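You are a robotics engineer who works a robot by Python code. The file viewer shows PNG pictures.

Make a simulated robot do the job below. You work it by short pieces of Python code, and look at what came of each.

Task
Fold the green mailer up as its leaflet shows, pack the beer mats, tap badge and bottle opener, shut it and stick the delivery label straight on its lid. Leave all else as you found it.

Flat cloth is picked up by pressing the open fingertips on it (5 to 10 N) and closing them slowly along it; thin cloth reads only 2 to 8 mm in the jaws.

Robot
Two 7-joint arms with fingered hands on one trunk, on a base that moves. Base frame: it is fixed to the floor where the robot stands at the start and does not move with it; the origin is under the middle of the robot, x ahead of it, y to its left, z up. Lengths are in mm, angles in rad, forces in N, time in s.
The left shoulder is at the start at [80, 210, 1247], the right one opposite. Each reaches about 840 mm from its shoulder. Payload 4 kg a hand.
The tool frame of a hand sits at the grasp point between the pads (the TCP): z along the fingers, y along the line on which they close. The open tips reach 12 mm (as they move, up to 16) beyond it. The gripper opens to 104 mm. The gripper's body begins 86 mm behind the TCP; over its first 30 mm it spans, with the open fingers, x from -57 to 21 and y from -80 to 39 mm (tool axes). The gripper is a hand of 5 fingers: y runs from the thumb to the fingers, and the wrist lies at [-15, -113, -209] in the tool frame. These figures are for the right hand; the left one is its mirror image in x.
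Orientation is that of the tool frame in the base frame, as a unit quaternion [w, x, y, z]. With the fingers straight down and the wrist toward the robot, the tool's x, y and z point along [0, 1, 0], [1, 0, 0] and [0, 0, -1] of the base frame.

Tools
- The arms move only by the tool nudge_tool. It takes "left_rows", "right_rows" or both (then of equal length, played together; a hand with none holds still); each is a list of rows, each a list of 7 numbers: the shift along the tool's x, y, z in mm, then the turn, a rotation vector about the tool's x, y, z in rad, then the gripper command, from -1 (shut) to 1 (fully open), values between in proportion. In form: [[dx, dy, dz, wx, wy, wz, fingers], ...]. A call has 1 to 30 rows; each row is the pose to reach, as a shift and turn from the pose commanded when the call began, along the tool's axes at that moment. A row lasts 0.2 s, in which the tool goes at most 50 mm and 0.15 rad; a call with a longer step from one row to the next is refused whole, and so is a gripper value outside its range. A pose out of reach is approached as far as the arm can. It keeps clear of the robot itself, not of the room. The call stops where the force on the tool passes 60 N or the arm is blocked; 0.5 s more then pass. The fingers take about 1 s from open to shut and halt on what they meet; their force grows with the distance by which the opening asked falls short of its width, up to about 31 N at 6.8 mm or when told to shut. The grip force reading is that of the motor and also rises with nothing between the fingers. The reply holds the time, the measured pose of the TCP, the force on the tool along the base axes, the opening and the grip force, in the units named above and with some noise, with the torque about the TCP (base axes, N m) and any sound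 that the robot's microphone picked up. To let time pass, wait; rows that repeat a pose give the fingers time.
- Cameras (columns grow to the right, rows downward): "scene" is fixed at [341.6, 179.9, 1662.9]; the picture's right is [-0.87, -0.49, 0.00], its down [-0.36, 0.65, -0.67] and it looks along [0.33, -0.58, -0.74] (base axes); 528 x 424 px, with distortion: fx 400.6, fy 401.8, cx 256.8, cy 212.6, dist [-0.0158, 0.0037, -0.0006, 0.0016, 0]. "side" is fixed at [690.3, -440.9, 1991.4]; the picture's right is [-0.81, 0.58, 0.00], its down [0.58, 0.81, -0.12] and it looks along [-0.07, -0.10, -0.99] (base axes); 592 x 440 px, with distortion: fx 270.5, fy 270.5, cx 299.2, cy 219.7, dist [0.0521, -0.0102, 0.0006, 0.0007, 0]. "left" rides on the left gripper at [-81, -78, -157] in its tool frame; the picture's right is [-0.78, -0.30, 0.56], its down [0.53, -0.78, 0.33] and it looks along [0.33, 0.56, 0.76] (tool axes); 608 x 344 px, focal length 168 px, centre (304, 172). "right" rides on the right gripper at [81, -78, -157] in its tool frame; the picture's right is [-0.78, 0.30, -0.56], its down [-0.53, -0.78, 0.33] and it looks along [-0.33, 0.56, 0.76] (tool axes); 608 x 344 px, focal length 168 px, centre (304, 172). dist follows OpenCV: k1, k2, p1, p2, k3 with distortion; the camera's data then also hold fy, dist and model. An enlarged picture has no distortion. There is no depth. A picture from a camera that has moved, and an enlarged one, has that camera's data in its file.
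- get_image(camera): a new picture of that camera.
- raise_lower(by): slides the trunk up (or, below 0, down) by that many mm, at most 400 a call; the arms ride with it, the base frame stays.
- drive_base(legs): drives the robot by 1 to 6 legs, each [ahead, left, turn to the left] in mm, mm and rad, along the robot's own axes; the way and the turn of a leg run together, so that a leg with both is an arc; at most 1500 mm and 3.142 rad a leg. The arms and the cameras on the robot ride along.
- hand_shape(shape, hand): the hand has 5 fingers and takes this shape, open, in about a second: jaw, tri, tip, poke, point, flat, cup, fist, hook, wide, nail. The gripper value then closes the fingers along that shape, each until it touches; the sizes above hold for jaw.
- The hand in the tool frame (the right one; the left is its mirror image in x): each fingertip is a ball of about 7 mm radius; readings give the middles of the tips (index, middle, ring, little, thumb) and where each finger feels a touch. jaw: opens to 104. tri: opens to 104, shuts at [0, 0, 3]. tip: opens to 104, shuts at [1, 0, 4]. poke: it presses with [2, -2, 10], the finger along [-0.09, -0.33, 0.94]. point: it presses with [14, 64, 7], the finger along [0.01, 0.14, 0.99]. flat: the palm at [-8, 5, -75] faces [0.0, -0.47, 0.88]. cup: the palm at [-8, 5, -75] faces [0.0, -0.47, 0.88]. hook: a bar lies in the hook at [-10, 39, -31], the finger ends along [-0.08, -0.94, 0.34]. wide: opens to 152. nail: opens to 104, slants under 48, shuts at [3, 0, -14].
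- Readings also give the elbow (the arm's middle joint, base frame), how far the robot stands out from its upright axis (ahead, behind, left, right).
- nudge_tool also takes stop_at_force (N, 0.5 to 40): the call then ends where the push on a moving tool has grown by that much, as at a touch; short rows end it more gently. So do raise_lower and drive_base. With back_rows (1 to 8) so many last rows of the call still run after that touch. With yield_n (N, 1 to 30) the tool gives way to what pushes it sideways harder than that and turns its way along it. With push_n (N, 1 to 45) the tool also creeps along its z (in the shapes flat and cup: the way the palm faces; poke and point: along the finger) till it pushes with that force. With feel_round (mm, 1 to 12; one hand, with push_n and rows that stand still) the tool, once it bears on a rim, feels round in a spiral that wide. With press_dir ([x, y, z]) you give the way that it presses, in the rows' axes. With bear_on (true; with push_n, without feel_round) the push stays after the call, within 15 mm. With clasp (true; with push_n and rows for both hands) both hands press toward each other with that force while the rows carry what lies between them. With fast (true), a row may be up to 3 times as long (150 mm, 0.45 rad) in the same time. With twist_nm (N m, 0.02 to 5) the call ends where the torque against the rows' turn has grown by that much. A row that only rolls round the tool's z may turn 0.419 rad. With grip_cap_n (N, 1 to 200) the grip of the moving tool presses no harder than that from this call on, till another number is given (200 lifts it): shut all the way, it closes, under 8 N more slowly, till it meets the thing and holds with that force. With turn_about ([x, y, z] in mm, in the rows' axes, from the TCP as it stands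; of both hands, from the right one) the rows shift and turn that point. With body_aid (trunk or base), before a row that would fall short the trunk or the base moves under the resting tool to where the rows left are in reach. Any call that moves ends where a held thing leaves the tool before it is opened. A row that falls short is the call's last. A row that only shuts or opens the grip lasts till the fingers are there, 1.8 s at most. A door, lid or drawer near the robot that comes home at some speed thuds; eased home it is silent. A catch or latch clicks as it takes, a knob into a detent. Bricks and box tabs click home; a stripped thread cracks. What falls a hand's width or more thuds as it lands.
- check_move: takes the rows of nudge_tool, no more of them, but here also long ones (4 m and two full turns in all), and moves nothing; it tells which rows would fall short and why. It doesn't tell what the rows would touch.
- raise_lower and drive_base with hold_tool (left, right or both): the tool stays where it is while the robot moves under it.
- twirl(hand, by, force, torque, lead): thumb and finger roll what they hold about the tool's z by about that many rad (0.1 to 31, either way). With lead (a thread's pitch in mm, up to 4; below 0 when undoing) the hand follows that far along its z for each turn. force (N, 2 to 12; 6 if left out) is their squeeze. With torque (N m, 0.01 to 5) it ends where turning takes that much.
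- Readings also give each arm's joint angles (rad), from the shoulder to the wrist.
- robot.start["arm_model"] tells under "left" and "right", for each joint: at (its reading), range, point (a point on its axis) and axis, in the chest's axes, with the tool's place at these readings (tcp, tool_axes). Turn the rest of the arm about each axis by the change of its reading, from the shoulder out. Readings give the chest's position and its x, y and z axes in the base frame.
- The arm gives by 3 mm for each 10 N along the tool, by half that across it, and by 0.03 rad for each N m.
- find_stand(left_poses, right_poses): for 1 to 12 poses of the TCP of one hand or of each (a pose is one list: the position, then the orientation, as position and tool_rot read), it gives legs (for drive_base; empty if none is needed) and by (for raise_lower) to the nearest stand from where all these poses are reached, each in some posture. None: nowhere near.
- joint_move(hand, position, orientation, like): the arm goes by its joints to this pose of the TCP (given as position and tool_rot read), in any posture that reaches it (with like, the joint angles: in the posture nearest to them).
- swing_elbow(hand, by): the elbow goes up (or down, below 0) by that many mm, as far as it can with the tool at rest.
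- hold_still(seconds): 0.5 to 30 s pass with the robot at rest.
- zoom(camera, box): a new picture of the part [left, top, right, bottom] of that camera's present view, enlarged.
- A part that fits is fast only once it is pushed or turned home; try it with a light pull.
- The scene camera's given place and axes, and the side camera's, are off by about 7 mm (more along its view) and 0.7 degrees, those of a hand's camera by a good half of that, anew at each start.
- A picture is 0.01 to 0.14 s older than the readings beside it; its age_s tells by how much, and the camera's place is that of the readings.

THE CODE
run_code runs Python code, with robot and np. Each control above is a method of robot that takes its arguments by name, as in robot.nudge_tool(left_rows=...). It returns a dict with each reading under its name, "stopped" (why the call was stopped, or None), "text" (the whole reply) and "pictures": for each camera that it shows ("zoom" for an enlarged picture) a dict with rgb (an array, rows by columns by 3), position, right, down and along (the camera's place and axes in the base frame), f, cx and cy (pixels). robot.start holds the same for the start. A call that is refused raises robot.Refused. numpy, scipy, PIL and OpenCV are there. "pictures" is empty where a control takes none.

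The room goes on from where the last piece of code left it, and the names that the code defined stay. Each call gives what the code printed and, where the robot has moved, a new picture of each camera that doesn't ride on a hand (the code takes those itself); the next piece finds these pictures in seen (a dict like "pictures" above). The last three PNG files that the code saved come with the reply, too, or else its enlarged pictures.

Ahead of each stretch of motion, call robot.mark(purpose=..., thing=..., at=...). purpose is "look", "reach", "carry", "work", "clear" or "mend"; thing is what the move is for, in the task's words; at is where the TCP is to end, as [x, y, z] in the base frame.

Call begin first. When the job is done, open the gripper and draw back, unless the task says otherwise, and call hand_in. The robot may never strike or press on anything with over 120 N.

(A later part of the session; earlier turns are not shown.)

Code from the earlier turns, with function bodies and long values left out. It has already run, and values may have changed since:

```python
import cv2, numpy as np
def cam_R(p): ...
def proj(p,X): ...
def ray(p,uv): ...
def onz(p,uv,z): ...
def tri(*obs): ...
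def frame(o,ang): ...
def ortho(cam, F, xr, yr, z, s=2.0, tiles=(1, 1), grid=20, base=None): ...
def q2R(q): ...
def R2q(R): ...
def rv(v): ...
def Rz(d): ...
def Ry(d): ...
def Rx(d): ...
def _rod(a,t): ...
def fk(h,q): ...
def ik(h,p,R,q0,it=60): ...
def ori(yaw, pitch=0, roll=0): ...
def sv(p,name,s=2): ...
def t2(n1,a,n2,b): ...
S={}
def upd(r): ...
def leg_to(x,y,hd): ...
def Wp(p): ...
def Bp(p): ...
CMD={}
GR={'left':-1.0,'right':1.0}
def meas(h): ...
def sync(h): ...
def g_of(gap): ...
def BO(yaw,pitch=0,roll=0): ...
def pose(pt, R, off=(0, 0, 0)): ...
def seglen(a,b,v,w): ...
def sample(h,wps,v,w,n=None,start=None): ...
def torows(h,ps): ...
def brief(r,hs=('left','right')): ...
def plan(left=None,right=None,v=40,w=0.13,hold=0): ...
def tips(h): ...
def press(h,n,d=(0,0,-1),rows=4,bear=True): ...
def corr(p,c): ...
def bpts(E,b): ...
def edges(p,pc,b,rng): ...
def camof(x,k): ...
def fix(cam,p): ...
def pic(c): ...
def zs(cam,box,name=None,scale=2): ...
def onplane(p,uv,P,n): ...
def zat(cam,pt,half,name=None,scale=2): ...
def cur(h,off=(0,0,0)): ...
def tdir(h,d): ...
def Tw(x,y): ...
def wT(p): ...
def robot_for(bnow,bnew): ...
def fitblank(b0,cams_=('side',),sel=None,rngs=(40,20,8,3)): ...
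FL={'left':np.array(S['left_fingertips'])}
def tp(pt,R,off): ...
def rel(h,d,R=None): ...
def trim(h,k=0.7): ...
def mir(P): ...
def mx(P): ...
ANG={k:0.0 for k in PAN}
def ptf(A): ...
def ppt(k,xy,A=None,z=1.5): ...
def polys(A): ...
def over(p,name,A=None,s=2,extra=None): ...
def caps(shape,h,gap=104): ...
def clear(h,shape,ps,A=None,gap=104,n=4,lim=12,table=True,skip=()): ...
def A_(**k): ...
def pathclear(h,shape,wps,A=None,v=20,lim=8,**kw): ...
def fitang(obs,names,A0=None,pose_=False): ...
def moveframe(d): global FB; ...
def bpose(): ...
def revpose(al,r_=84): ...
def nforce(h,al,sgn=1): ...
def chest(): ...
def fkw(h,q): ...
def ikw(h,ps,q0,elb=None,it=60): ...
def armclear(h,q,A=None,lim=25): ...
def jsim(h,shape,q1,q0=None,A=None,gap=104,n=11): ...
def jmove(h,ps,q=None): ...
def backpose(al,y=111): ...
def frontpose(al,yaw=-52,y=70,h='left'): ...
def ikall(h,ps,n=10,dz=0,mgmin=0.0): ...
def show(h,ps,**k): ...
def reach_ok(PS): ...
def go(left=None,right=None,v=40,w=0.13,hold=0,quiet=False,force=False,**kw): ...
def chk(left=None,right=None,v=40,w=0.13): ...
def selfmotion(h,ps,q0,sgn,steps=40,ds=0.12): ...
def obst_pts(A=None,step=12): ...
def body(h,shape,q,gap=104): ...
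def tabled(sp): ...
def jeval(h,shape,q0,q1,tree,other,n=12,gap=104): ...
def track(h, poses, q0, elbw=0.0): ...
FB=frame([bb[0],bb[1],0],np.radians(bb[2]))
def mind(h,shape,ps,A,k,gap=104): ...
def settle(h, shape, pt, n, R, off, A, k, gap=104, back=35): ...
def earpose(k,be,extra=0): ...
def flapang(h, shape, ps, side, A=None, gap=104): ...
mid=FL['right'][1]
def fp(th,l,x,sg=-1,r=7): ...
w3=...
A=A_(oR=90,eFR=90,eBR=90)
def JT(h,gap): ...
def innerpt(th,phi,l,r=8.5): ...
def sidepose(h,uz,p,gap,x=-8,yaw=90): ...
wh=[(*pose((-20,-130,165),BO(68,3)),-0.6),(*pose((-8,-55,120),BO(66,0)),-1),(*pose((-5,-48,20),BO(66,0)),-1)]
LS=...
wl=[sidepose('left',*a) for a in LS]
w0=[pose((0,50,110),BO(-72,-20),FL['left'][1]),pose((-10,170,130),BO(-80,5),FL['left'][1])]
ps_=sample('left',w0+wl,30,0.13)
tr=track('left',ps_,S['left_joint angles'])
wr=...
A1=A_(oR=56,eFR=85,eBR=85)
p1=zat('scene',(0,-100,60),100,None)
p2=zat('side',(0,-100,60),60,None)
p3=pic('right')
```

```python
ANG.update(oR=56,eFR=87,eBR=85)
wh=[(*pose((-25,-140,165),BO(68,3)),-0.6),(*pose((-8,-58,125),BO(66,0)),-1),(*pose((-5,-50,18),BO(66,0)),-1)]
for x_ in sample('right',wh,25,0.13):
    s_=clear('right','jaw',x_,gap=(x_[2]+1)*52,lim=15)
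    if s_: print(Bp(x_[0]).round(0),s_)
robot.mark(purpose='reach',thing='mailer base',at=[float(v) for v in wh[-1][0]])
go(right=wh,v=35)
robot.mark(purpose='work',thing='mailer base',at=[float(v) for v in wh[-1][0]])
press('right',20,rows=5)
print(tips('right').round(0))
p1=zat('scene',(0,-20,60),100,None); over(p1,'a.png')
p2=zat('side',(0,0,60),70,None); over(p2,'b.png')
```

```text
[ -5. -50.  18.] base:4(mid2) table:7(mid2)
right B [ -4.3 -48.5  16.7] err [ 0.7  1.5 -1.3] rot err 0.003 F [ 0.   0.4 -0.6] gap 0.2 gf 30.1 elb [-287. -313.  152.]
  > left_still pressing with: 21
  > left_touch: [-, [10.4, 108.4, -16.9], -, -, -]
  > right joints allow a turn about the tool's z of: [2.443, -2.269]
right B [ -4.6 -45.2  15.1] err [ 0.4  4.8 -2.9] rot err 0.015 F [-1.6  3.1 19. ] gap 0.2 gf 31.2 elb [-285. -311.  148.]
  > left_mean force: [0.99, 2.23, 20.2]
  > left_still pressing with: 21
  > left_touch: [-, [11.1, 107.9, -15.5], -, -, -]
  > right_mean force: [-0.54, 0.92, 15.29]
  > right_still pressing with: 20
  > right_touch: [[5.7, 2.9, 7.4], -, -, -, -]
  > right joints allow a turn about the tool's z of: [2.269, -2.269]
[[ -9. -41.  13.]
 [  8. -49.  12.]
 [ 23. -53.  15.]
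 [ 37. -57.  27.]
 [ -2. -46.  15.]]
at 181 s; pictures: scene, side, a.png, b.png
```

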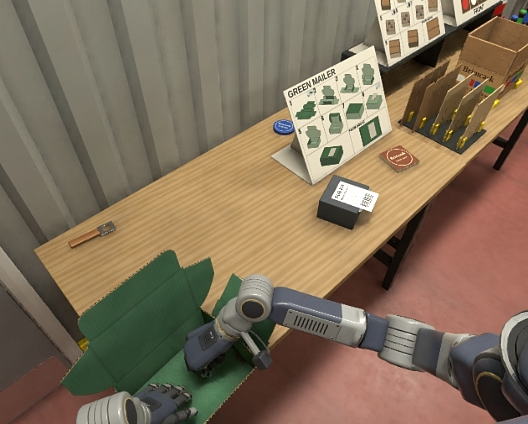

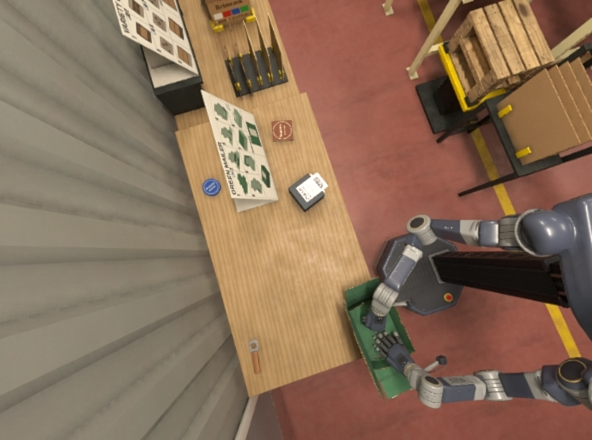

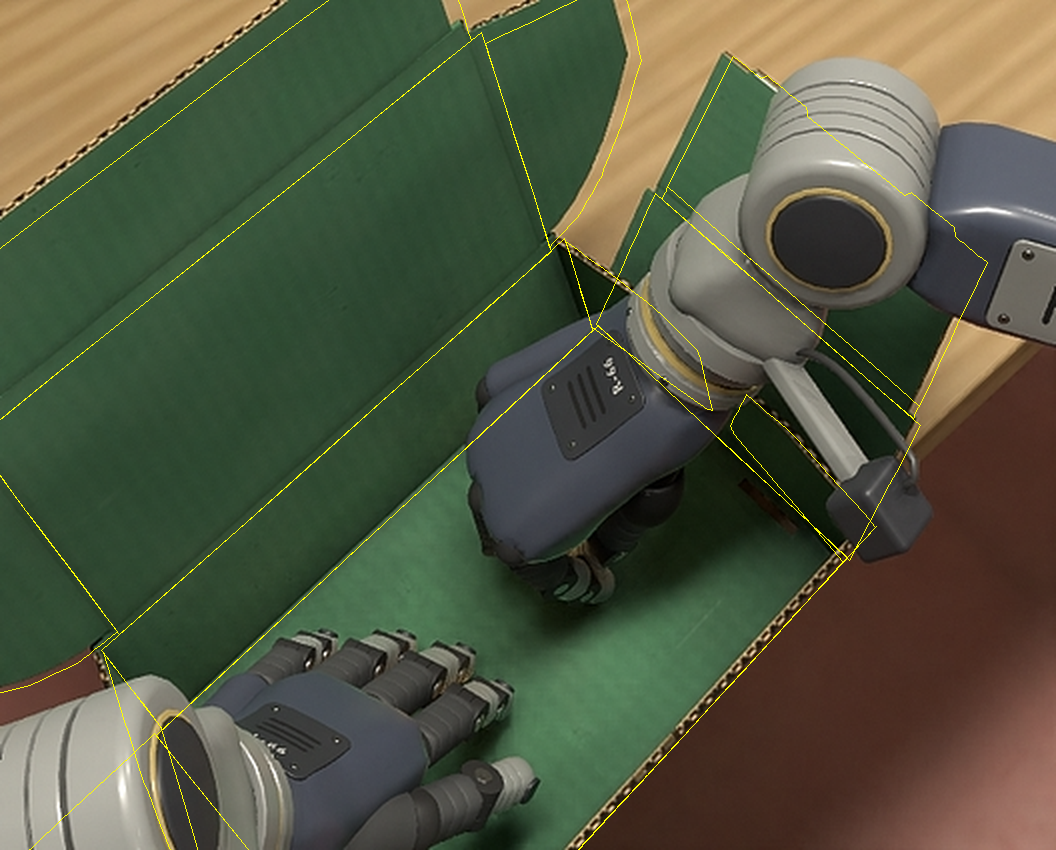

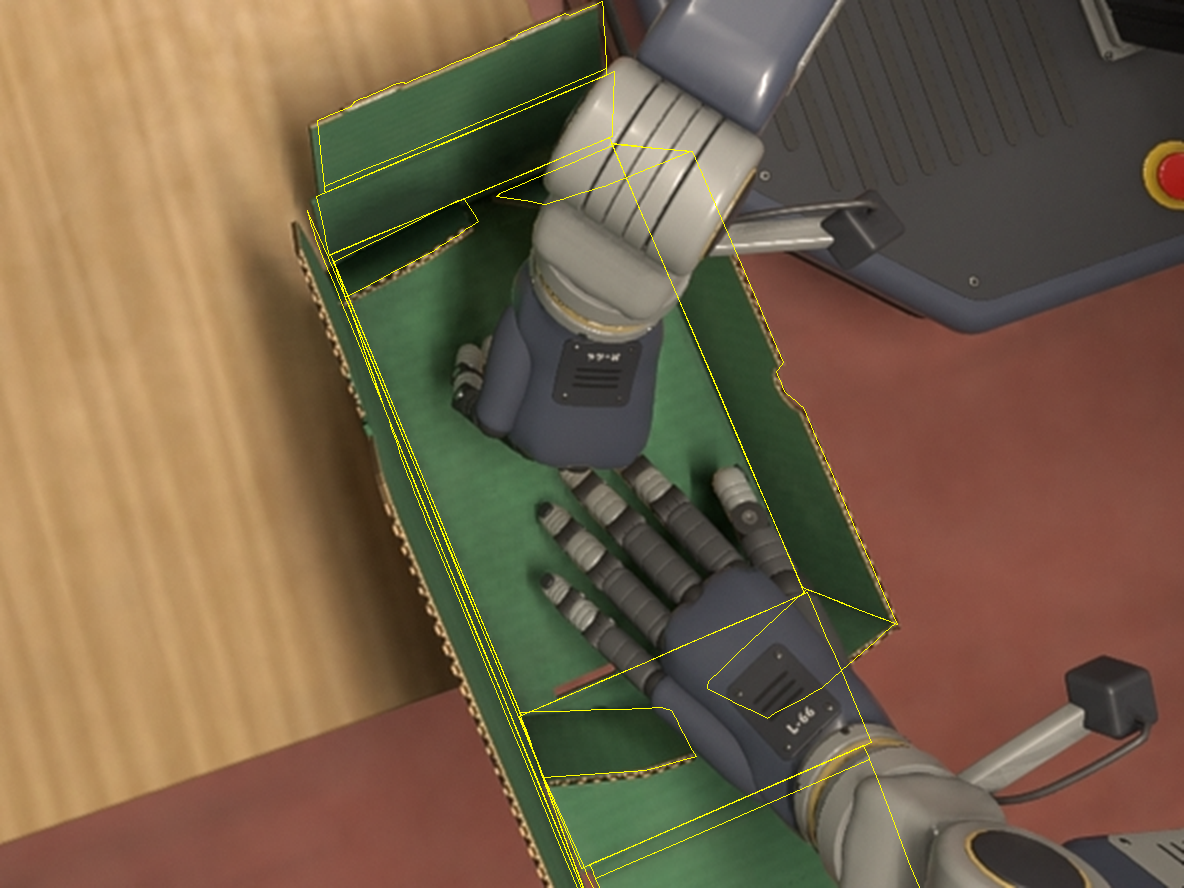

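```python
midL=FL['left'][1]
print(tips('left').round(0),Bp(CMD['left'][0]).round(0))
w0=[pose((6,28,45),BO(-72,-25),midL),pose((0,70,100),BO(-70,-15),midL),pose((-15,170,115),BO(-64,10),midL),pose((-25,235,110),BO(-60,25),midL)]
pathclear('left','flat',w0,v=15,lim=10)
print('shape at',Bp(w0[-1][0]).round(0),clear('left','jaw',w0[-1],lim=40))
def pol(rho,g): return np.array([rho*np.cos(np.radians(g)),1.5+rho*np.sin(np.radians(g))])
def sweep(h,L): return [sidepose(h,*a) for a in L]
L1=[((172,25),45,54,-38,58),((172,-14),55,54,-38,58),((140,-16),58,54,-25,58),(pol(134,15),58,54,-20,62),(pol(131,40),58,54,-15,70),(pol(130,65),56,54,-10,80),(pol(130,85),53,54,-8,88),(innerpt(90,30,48),50,54,-8,90)]
L2=[(innerpt(90,60,46),44,54),(innerpt(90,90,45),31,54),(innerpt(90,110,45),21.5,50),(innerpt(90,135,45),10,40),(innerpt(90,160,45),1,25),(innerpt(90,180,45),0,10)]
wl=sweep('left',L1+L2)
ps_=sample('left',w0+wl,25,0.13)
tr=track('left',ps_,S['left_joint angles'])
for x_,t_ in list(zip(ps_,tr))[8::2]:
    g=(x_[2]+1)*52
    print(Bp(x_[0]+x_[1]@JT('left',g)).round(0),Bp(x_[0]+x_[1]@np.array([0,-g/2-7,2])).round(0),round(g),flapang('left','jaw',x_,'L',gap=round(g)),clear('left','jaw',x_,gap=g,lim=10,skip=('oL','rL','iL')),'|',round(t_[1],1),round(t_[2],2),t_[3].round(0))
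chk(left=w0+wl)
```

```text
[[-17.  18.  15.]
 [  9.  18.   6.]
 [ 27.  31.  14.]
 [ 42.  53.  34.]
 [-53.  36.  47.]] [-37. 116.  21.]
0 [-37. 119.  36.] base:-1(mid2) table:2(mid2)
shape at [-78. 305.  47.] 
[-45. 218.  79.] [-97. 320.  52.] 104 (51, np.str_('idx1'), 'l', 156, 'x', -56)  | 0.0 0.35 [-399.  339.  132.]
[-49. 261.  65.] [-100.  349.   15.] 99 (29, np.str_('idx2'), 'l', 158, 'x', -56)  | 0.0 0.3 [-409.  322.  123.]
[-40. 285.  34.] [-71. 335. -16.] 63 None  | 0.0 0.34 [-396.  325.  125.]
[-38. 290.  -8.] [-60. 326. -62.] 54 None  | 0.0 0.27 [-365.  342.  136.]
[-24. 257. -10.] [-44. 289. -67.] 54 (8, np.str_('idx1'), 'l', 159, 'x', -44)  | 0.0 0.29 [-354.  333.  132.]
[-20. 247.  38.] [-37. 280. -19.] 54 (25, np.str_('idx1'), 'l', 156, 'x', -36)  | 0.0 0.31 [-365.  333.  131.]
[-16. 222.  80.] [-29. 257.  23.] 54 (42, np.str_('idx1'), 'l', 158, 'x', -29)  | 0.0 0.31 [-358.  343.  137.]
[-11. 184. 111.] [-19. 222.  55.] 54 (63, np.str_('idx2'), 'l', 128, 'x', -17)  | 0.0 0.32 [-337.  355.  149.]
[ -8. 138. 129.] [-11. 180.  75.] 54 (85, np.str_('idx2'), 'l', 129, 'x', -14)  | 0.0 0.34 [-307.  362.  163.]
[ -8.  89. 121.] [ -8. 137.  73.] 54 (108, np.str_('mid2'), 'l', 123, 'x', 3) eFL:6(th2) | 0.0 0.45 [-293.  359.  168.]
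[-8. 70. 93.] [ -8. 128.  58.] 54 (123, np.str_('mid2'), 'l', 104, 'x', 3) eFL:1(th2) | 0.0 0.58 [-287.  369.  177.]
[-8. 69. 68.] [ -8. 128.  50.] 47 (133, np.str_('mid2'), 'l', 82, 'x', 3) eFL:-1(th2) | 0.0 0.67 [-272.  380.  195.]
[-8. 84. 43.] [ -8. 127.  42.] 29 (139, np.str_('mid2'), 'l', 53, 'x', 3) eFL:-3(th2) | 0.0 0.7 [-250.  385.  217.]
OK
at 183 s; pictures: scene, side
```

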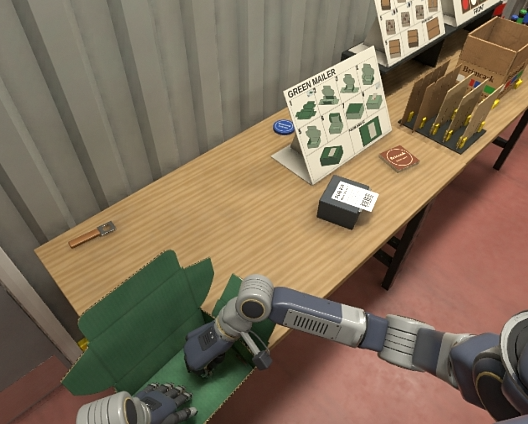

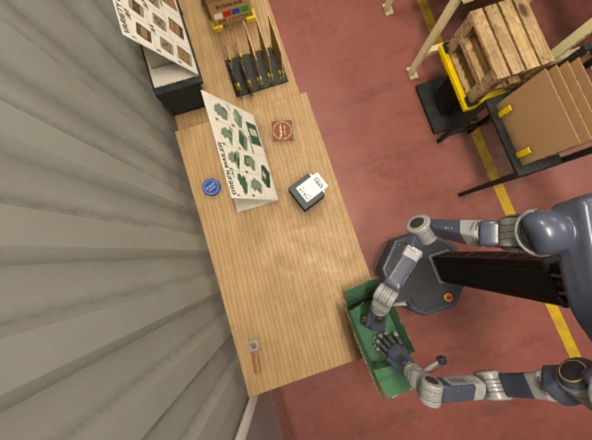

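```python
robot.mark(purpose='reach',thing='left side wall of the mailer',at=[float(v) for v in w0[-1][0]])
go(left=w0,v=35)
upd(robot.hand_shape(shape='jaw',hand='left'));GR['left']=1.0
print(S['text'])
p1=zat('scene',(0,0,60),130,None); over(p1,'a.png')
p2=zat('side',(0,40,60),80,None); over(p2,'b.png')
p3=pic('left');over(p3,'c.png')
```

```text
left B [-81.3 305.9  41.2] err [-3.1  0.7 -5.6] rot err 0.008 F [-0.4 -0.1 -0.3] gap 95.7 gf 0.1 elb [-371.  272.  109.]
  > right_still pressing with: 20
  > left joints allow a turn about the tool's z of: [2.094, -2.793]
t: 186.5
left_position: [598.8, 309.5, 821.6]
left_tool_rot: [0.214, 0.966, 0.142, 0.035]
left_force: [0.6, 1.0, -0.4]
left_torque: [-0.01, 0.01, 0.02]
left_finger_gap: 99.8
left_grasp_force: 0.0
left_shape: jaw
left_fingertips: [[-6.2, 59.6, 3.7], [11.1, 62.4, 3.8], [28.5, 64.1, -0.7], [44.9, 62.4, -23.2], [-7.0, -53.4, 4.6]]
left_joint angles: [1.204, 0.326, -0.342, 1.449, 1.223, -1.887, -1.532]
left_elbow: [309.0, 343.0, 888.9]
right_position: [593.8, -48.7, 793.0]
right_tool_rot: [0.005, 0.322, 0.947, 0.004]
right_force: [0.3, 3.1, 19.9]
right_still pressing with: 20
right_torque: [0.05, -0.04, -0.01]
right_finger_gap: 0.2
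right_grasp_force: 31.3
right_shape: jaw
right_fingertips: [[7.5, 0.3, 2.9], [-8.1, 2.6, 3.3], [-28.2, 4.1, 0.1], [-43.0, 6.3, -11.7], [0.2, 2.5, 0.1]]
right_joint angles: [0.41, 0.625, -0.993, 1.408, 0.909, -1.216, -0.66]
right_elbow: [258.3, -244.0, 928.5]
trunk travel left (down, up): [-554.0, 286.0]
robot x, y, heading: [125.8, 105.5, -0.298]
stands out: [557.0, 270.0, 565.0, 364.0]
chest position: [128.0, 102.9, 1177.9]
chest axes: [[0.9554, -0.2953, 0.0], [0.2953, 0.9554, -0.0011], [0.0003, 0.0011, 1.0]]
at 187 s; pictures: scene, side, a.png, b.png, c.png
```

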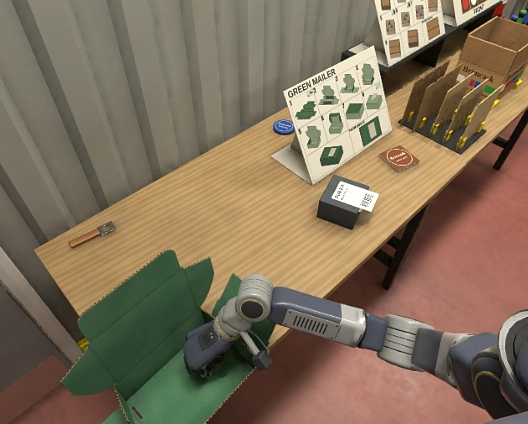

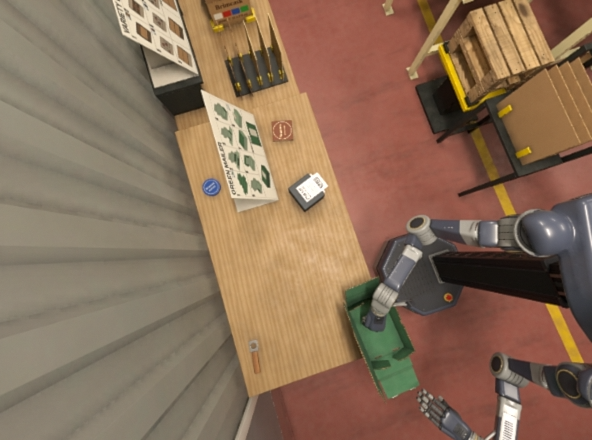

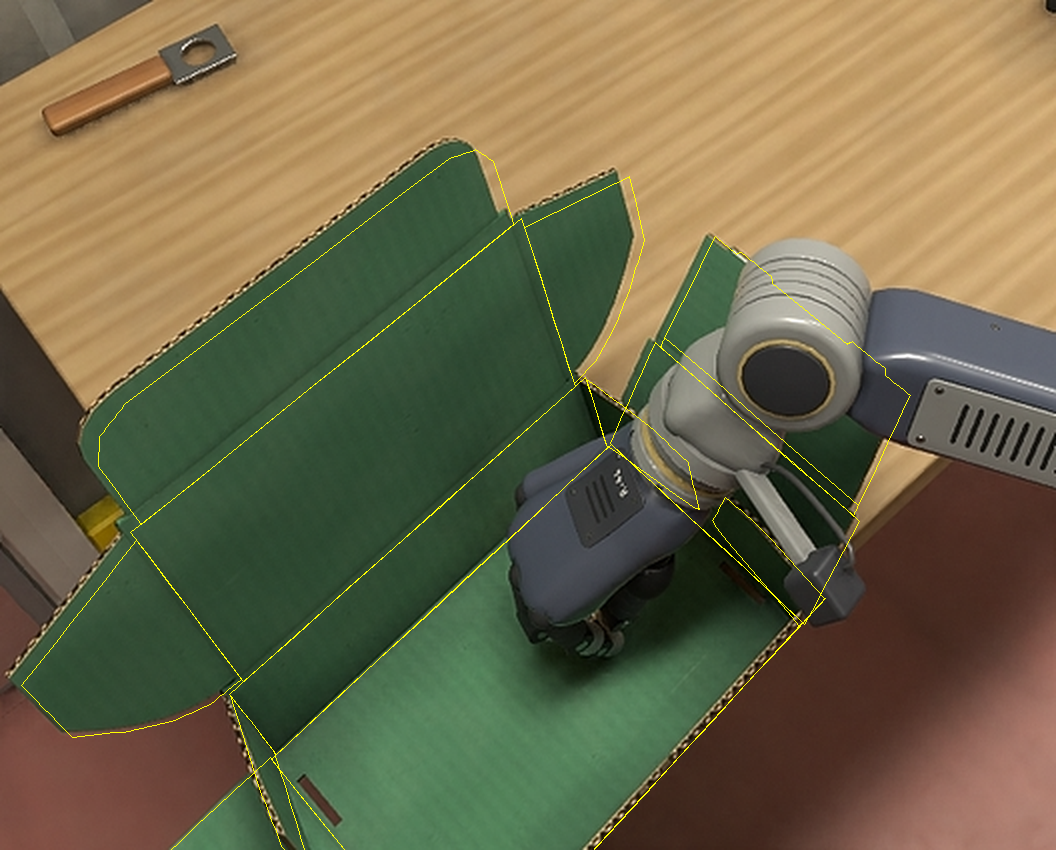

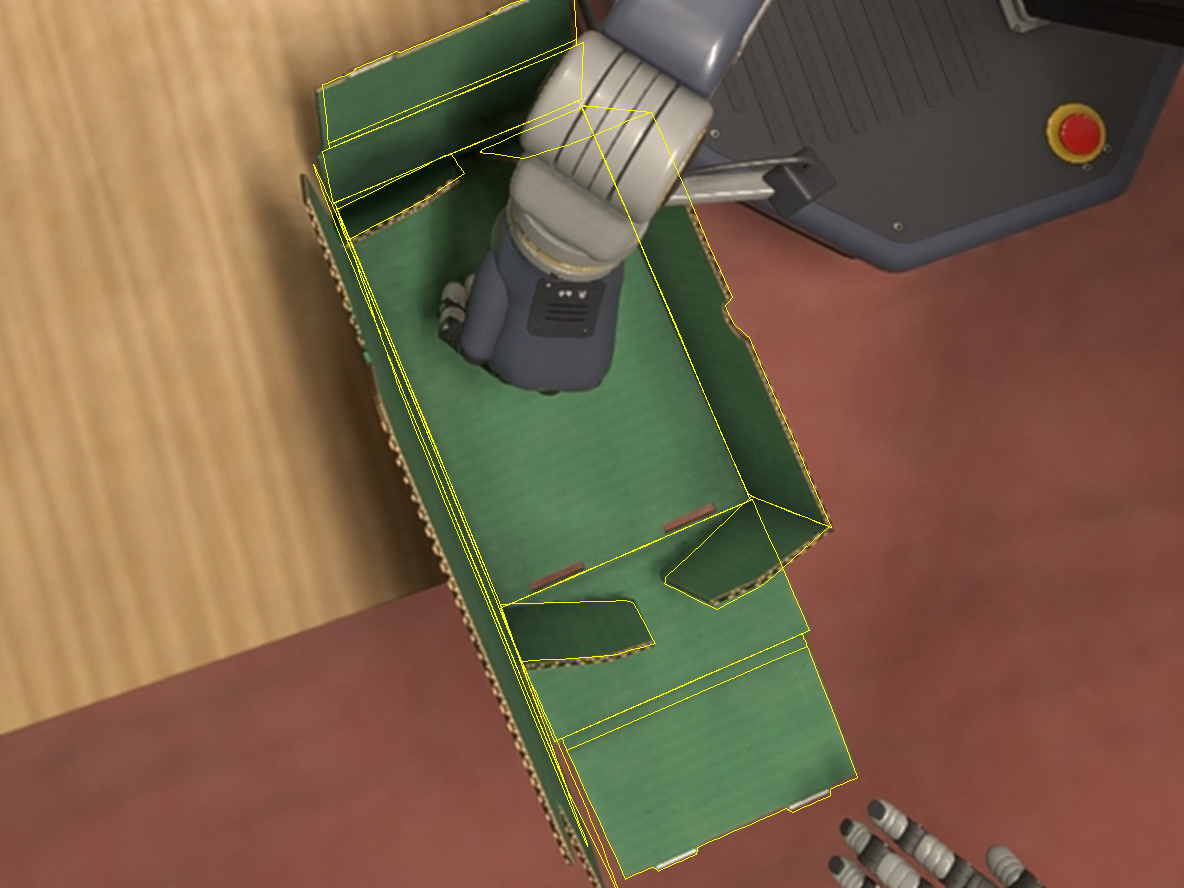

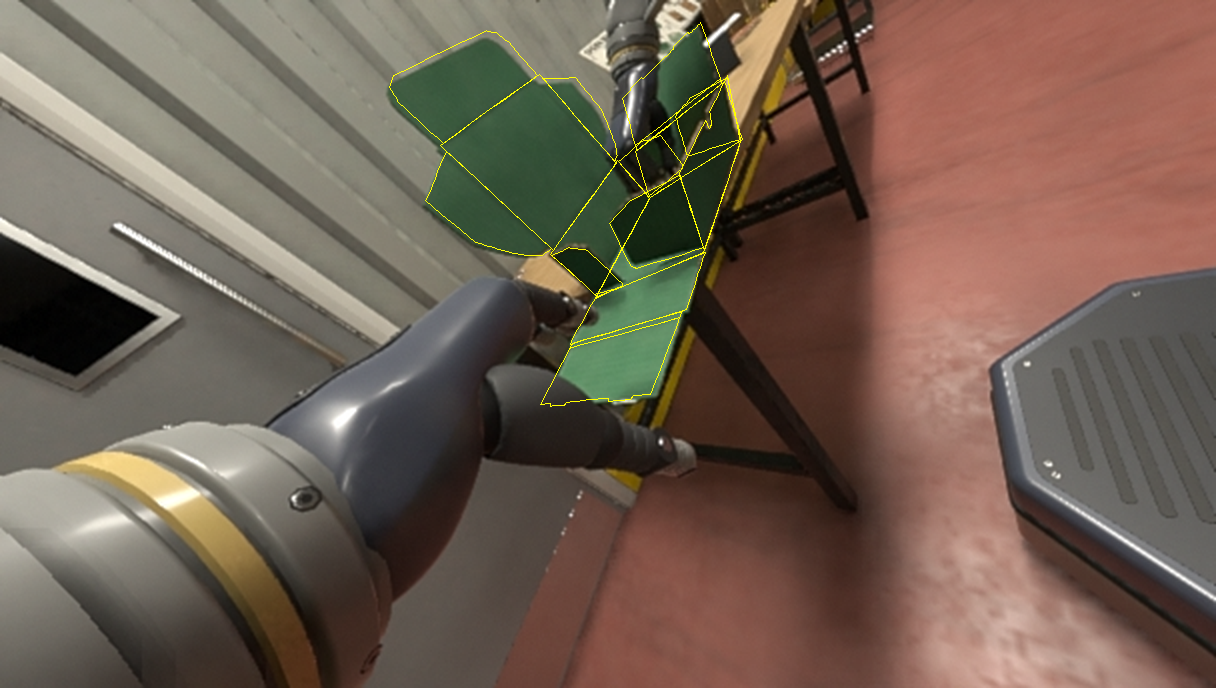

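```python
moveframe((1,0.7,0.3));ANG['B']=82.5
trim('left',0.9)
L1=[((174,22),45,54,-38,58),((174,-15),55,54,-38,58),((138,-17),58,54,-25,58),(pol(132,15),58,54,-20,62),(pol(130,40),58,54,-15,70),(pol(129,65),56,54,-10,80),(pol(129,85),53,54,-8,88),(innerpt(90,30,48),50,54,-8,90)]
wl=sweep('left',L1)
for x_ in sample('left',wl[:2],12,0.13):
    s_=clear('left','jaw',x_,gap=(x_[2]+1)*52,lim=10)
    if s_: print(Bp(x_[0]).round(0),s_)
robot.mark(purpose='reach',thing='left side wall of the mailer',at=[float(v) for v in wl[1][0]])
go(left=wl[:2],v=25)
print(tips('left').round(0))
robot.mark(purpose='work',thing='left side wall of the mailer',at=[float(v) for v in wl[-1][0]])
go(left=wl[2:],v=18)
print(tips('left').round(0),S['left_fingertips'])
A=A_(oL=88,rL=15,iL=15,eFL=88,eBL=88)
p1=zat('scene',(0,60,60),130,None); over(p1,'a.png',A)
p2=zat('side',(0,90,60),60,None); over(p2,'b.png',A)
p3=pic('left');over(p3,'c.png',A)
```

```text
[-51. 313. -18.] iL:6(idx2)
[-50. 312. -29.] iL:6(idx2)
left B [-50.2 312.  -41.8] err [-0.3  0.5 -1. ] rot err 0.005 F [-0.5 -0.2 -0.9] gap 53.4 gf 0.0 elb [-333.  318.  132.]
  > right_still pressing with: 20
  > left joints allow a turn about the tool's z of: [0.698, -5.061]
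[[-44. 289. -17.]
 [-29. 298. -16.]
 [-17. 309. -13.]
 [-10. 325.  -5.]
 [-59. 327. -72.]]
left B [ -7.3 124.1 107. ] err [ 0.7 -0.5  1.2] rot err 0.005 F [-0.3  0.8  0.3] gap 53.8 gf 0.2 elb [-286.  289.  136.]
  > left_touch: [[-10.0, 35.8, 11.6], -, -, -, -]
  > right_still pressing with: 20
  > left joints allow a turn about the tool's z of: [1.396, -4.363]
[[-14. 100. 130.]
 [  4.  99. 131.]
 [ 19. 101. 134.]
 [ 34. 110. 143.]
 [ -7. 144.  78.]] [[-6.4, 33.4, 4.0], [11.0, 34.6, 4.1], [26.8, 35.2, 0.4], [41.6, 36.6, -11.6], [0.2, -34.9, 3.1]]
at 192 s; pictures: scene, side, a.png, b.png, c.png
```

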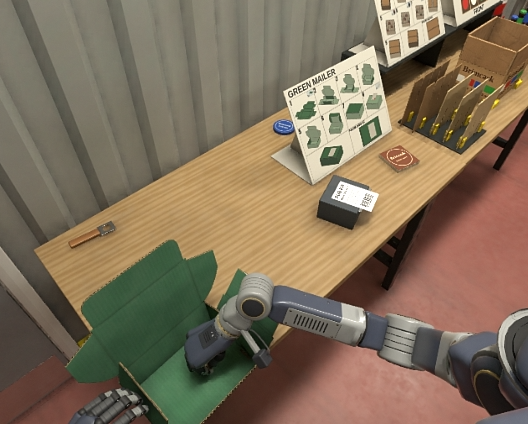

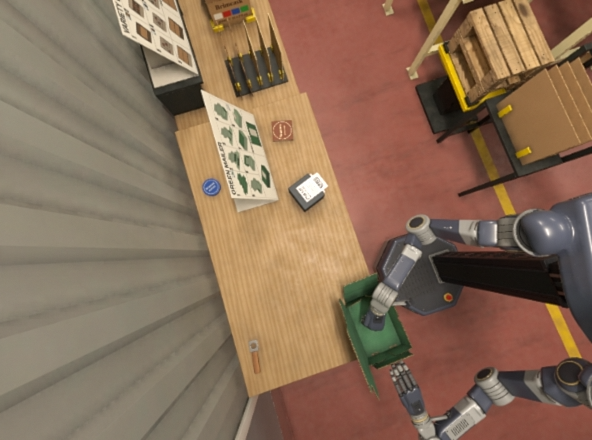

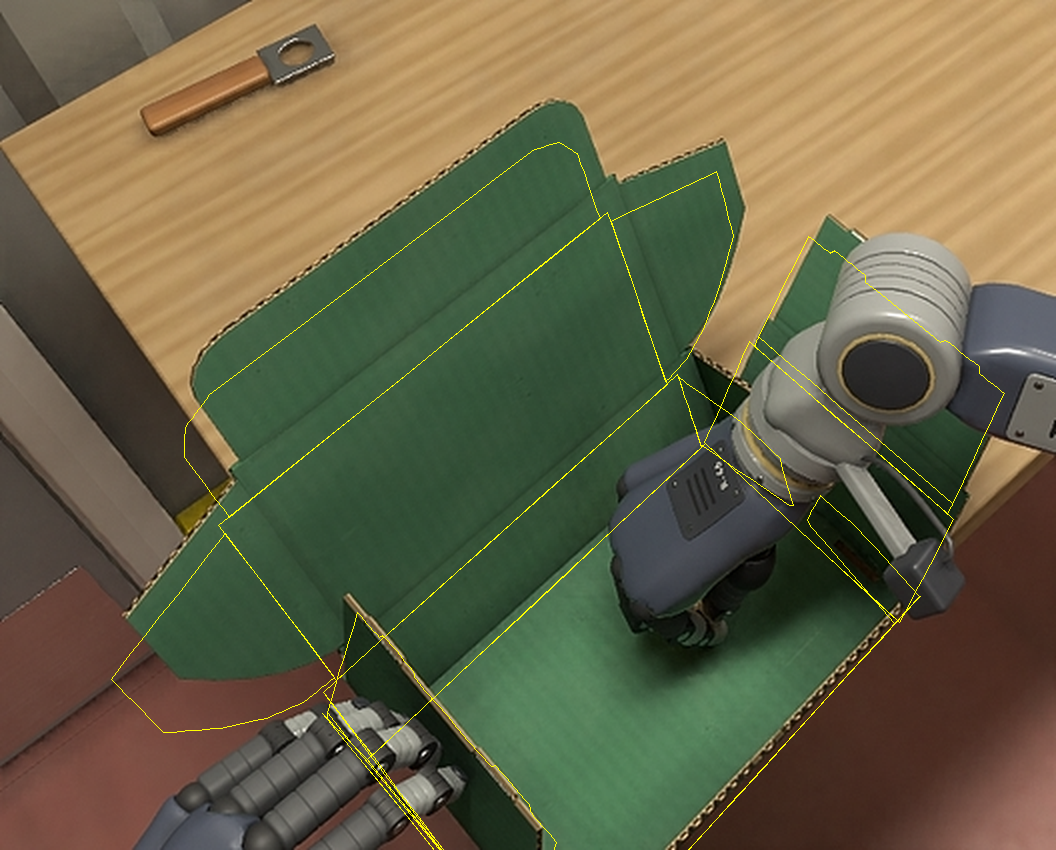

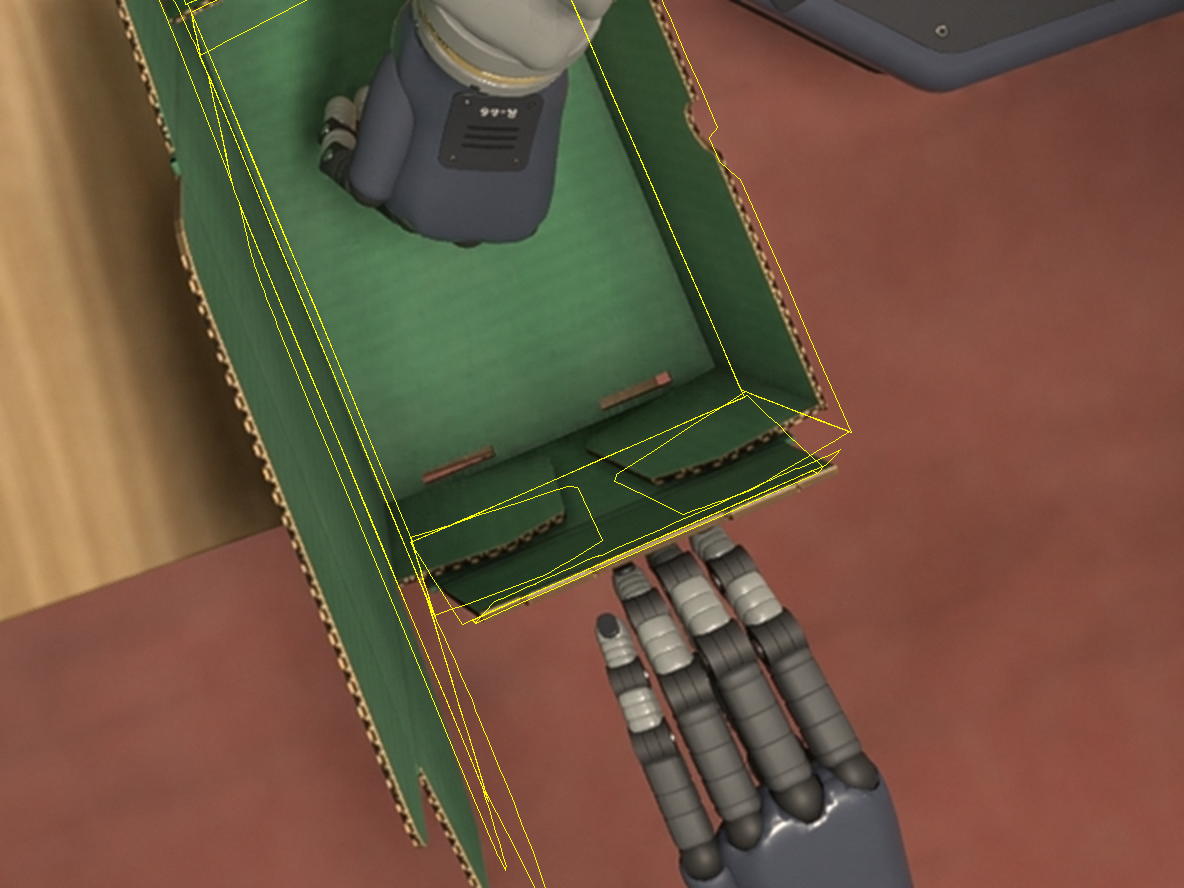

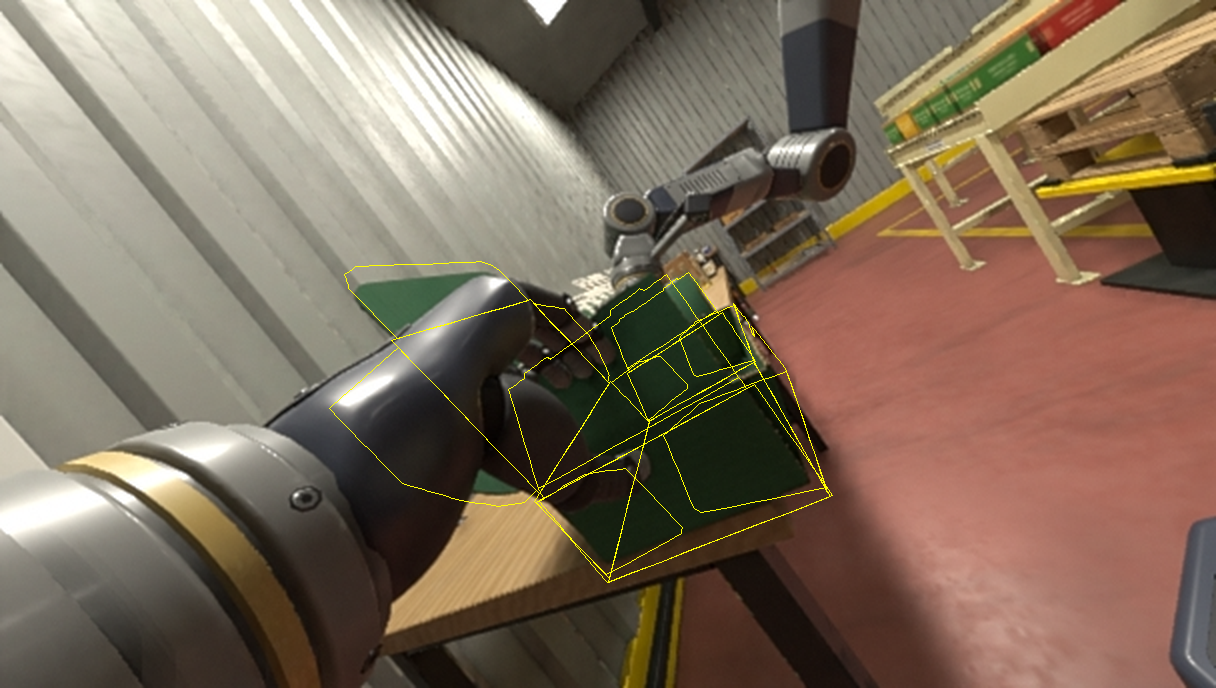

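```python
obs=[(p2,'base',(-40.5,111),(635,391)),(p2,'base',(40.5,111),(458,465)),(p2,'F',(-151.4,115.3),(824,407)),(p2,'iL',(-70.5,274),(836,468)),(p2,'iL',(70.5,274),(478,617)),(p2,'B',(152,115.3),(402,580)),
(p1,'iL',(70.5,274),(347,597)),(p1,'iL',(-70.5,274),(541,830)),(p1,'iR',(70.5,-274),(829,216)),(p1,'oR',(77.8,-194),(769,317)),(p1,'lid',(302,-107.5),(612,176)),(p1,'lid',(302,107.5),(232,468)),(p1,'B',(152,-115.3),(693,348))]
A,d=fitang(obs,['F','B','oL','rL','oR'],A_(oL=85,rL=8,iL=6,eFL=84,eBL=84),True)
moveframe(d);ANG.update(A)
p1=zat('scene',(0,60,60),130,None); over(p1,'a.png')
p2=zat('side',(0,40,60),70,None); over(p2,'b.png')
p3=pic('left');over(p3,'c.png')
print(tips('left').round(0),tips('right').round(0),FB[0])
```

```text
{'F': np.float64(75.6), 'B': np.float64(79.1), 'oL': np.float64(90.2), 'rL': np.float64(6.9), 'oR': np.float64(55.2)} [  4.4 -14.9  -0.9] res mm [-1.3 -1.8 -1.  -2.1 -0.2 -0.3 -0.1  0.   1.9 -0.6 -3.7  2.9 -0.  -0.  -0.1  0.1  0.5  0.2 -0.4  2.4  0.7  0.  -0.7  1.2 -1.1  0.4]
[[-20. 114. 130.]
 [ -3. 114. 131.]
 [ 13. 116. 134.]
 [ 28. 125. 143.]
 [-14. 159.  78.]] [[-14. -34.  11.]
 [  1. -37.  11.]
 [ 20. -43.  13.]
 [ 34. -47.  25.]
 [ -5. -35.  13.]] [609.26 -22.12   0.  ]
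at 192 s; pictures: a.png, b.png, c.png
```

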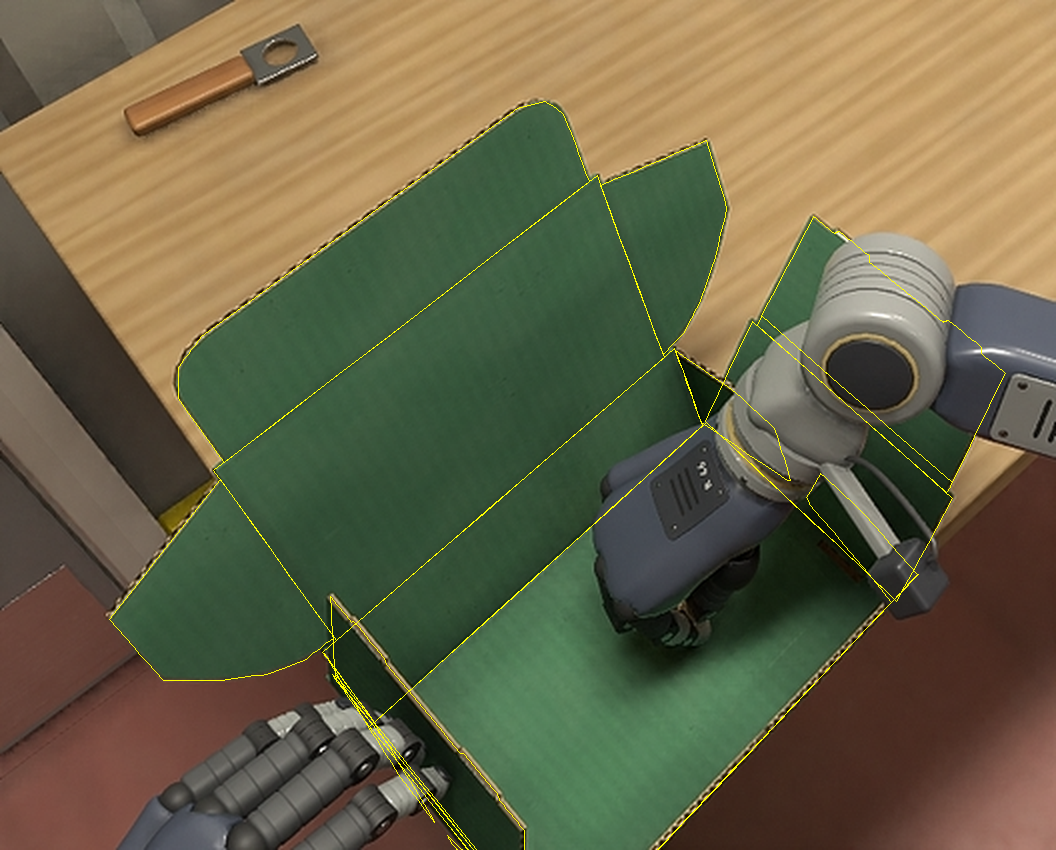

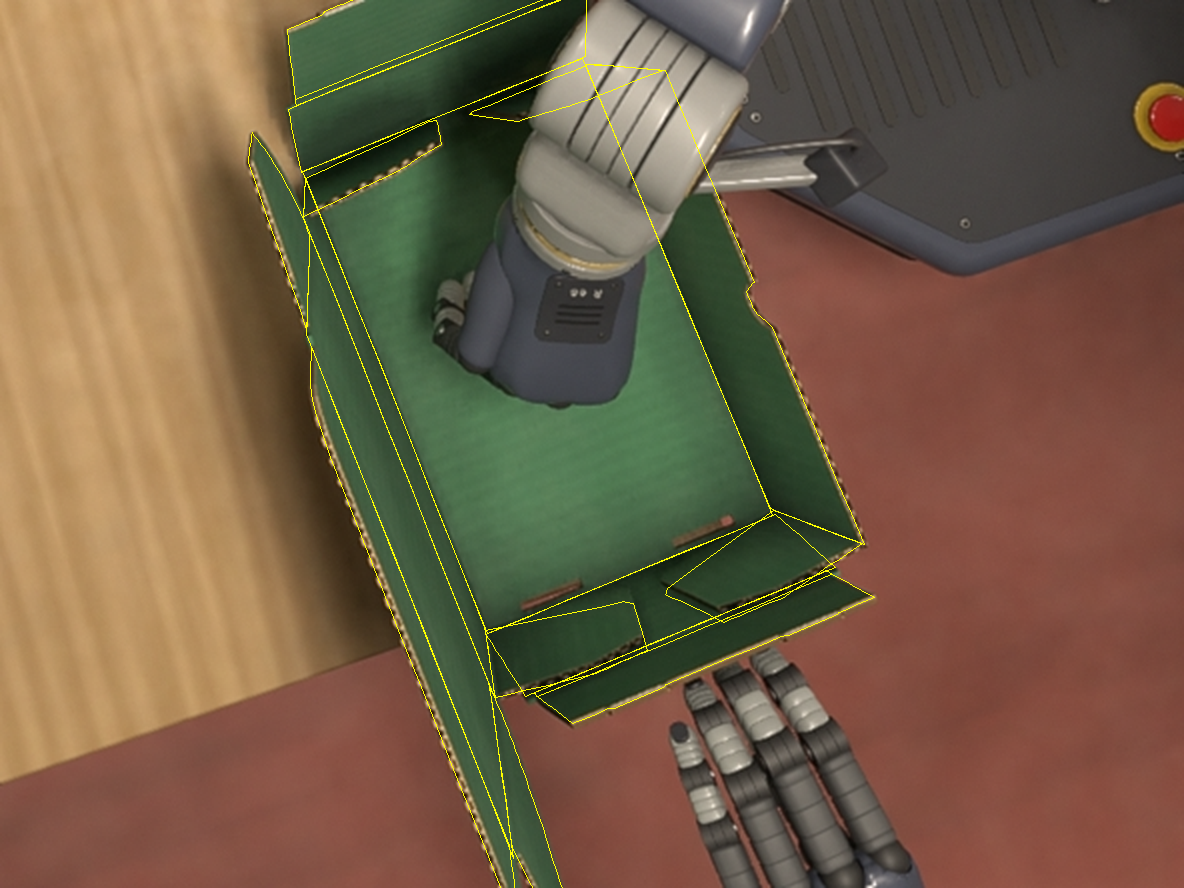

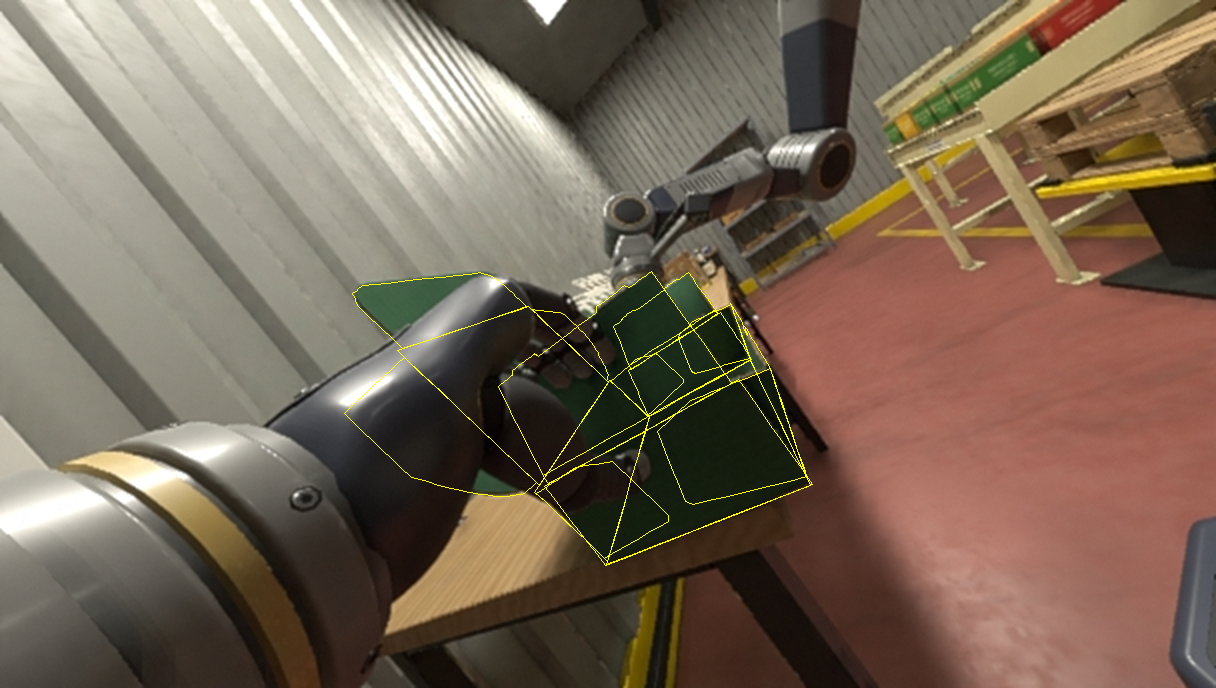

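```python
L2=[(innerpt(90,30,48),50,54),(innerpt(90,60,46),44,54),(innerpt(90,90,45),31,54),(innerpt(90,110,45),23,54)]
wl=sweep('left',L2)
for x_ in wl:
    g=(x_[2]+1)*52
    print(Bp(x_[0]+x_[1]@JT('left',g)).round(0),Bp(x_[0]+x_[1]@np.array([0,-g/2-8,3])).round(0))
robot.mark(purpose='work',thing='left inner side wall of the mailer',at=[float(v) for v in wl[-1][0]])
go(left=wl,v=10,w=0.08,grip_cap_n=20)
print(tips('left').round(0),S['left_fingertips'])
A=A_(oL=90,rL=60,iL=50,eFL=90,eBL=90)
p1=zat('scene',(0,60,60),130,None); over(p1,'a.png',A)
p2=zat('side',(0,90,60),50,None); over(p2,'b.png',A)
p3=pic('left');over(p3,'c.png',A)
```

```text
[ -8. 100. 130.] [ -8. 145.  77.]
[ -8.  79. 113.] [ -8. 129.  66.]
[-8. 69. 90.] [ -8. 128.  55.]
[-8. 68. 74.] [ -8. 131.  47.]
left B [-6.3 98.8 66. ] err [ 1.7 -1.4  2.5] rot err 0.010 F [-0.2  1.3  6.3] gap 53.4 gf 0.0 elb [-282.  300.  138.]
  > left_touch: [[-6.3, 29.5, 8.5], [10.9, 33.9, 11.6], -, -, -]
  > right_still pressing with: 20
  > left joints allow a turn about the tool's z of: [1.92, -2.793]
[[-13.  67.  75.]
 [  5.  65.  76.]
 [ 20.  66.  80.]
 [ 35.  70.  91.]
 [ -6. 130.  49.]] [[-6.4, 33.4, 4.0], [11.0, 34.6, 4.1], [26.8, 35.2, 0.4], [41.6, 36.6, -11.6], [0.2, -34.9, 3.1]]
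at 195 s; pictures: scene, side, a.png, b.png, c.png
```

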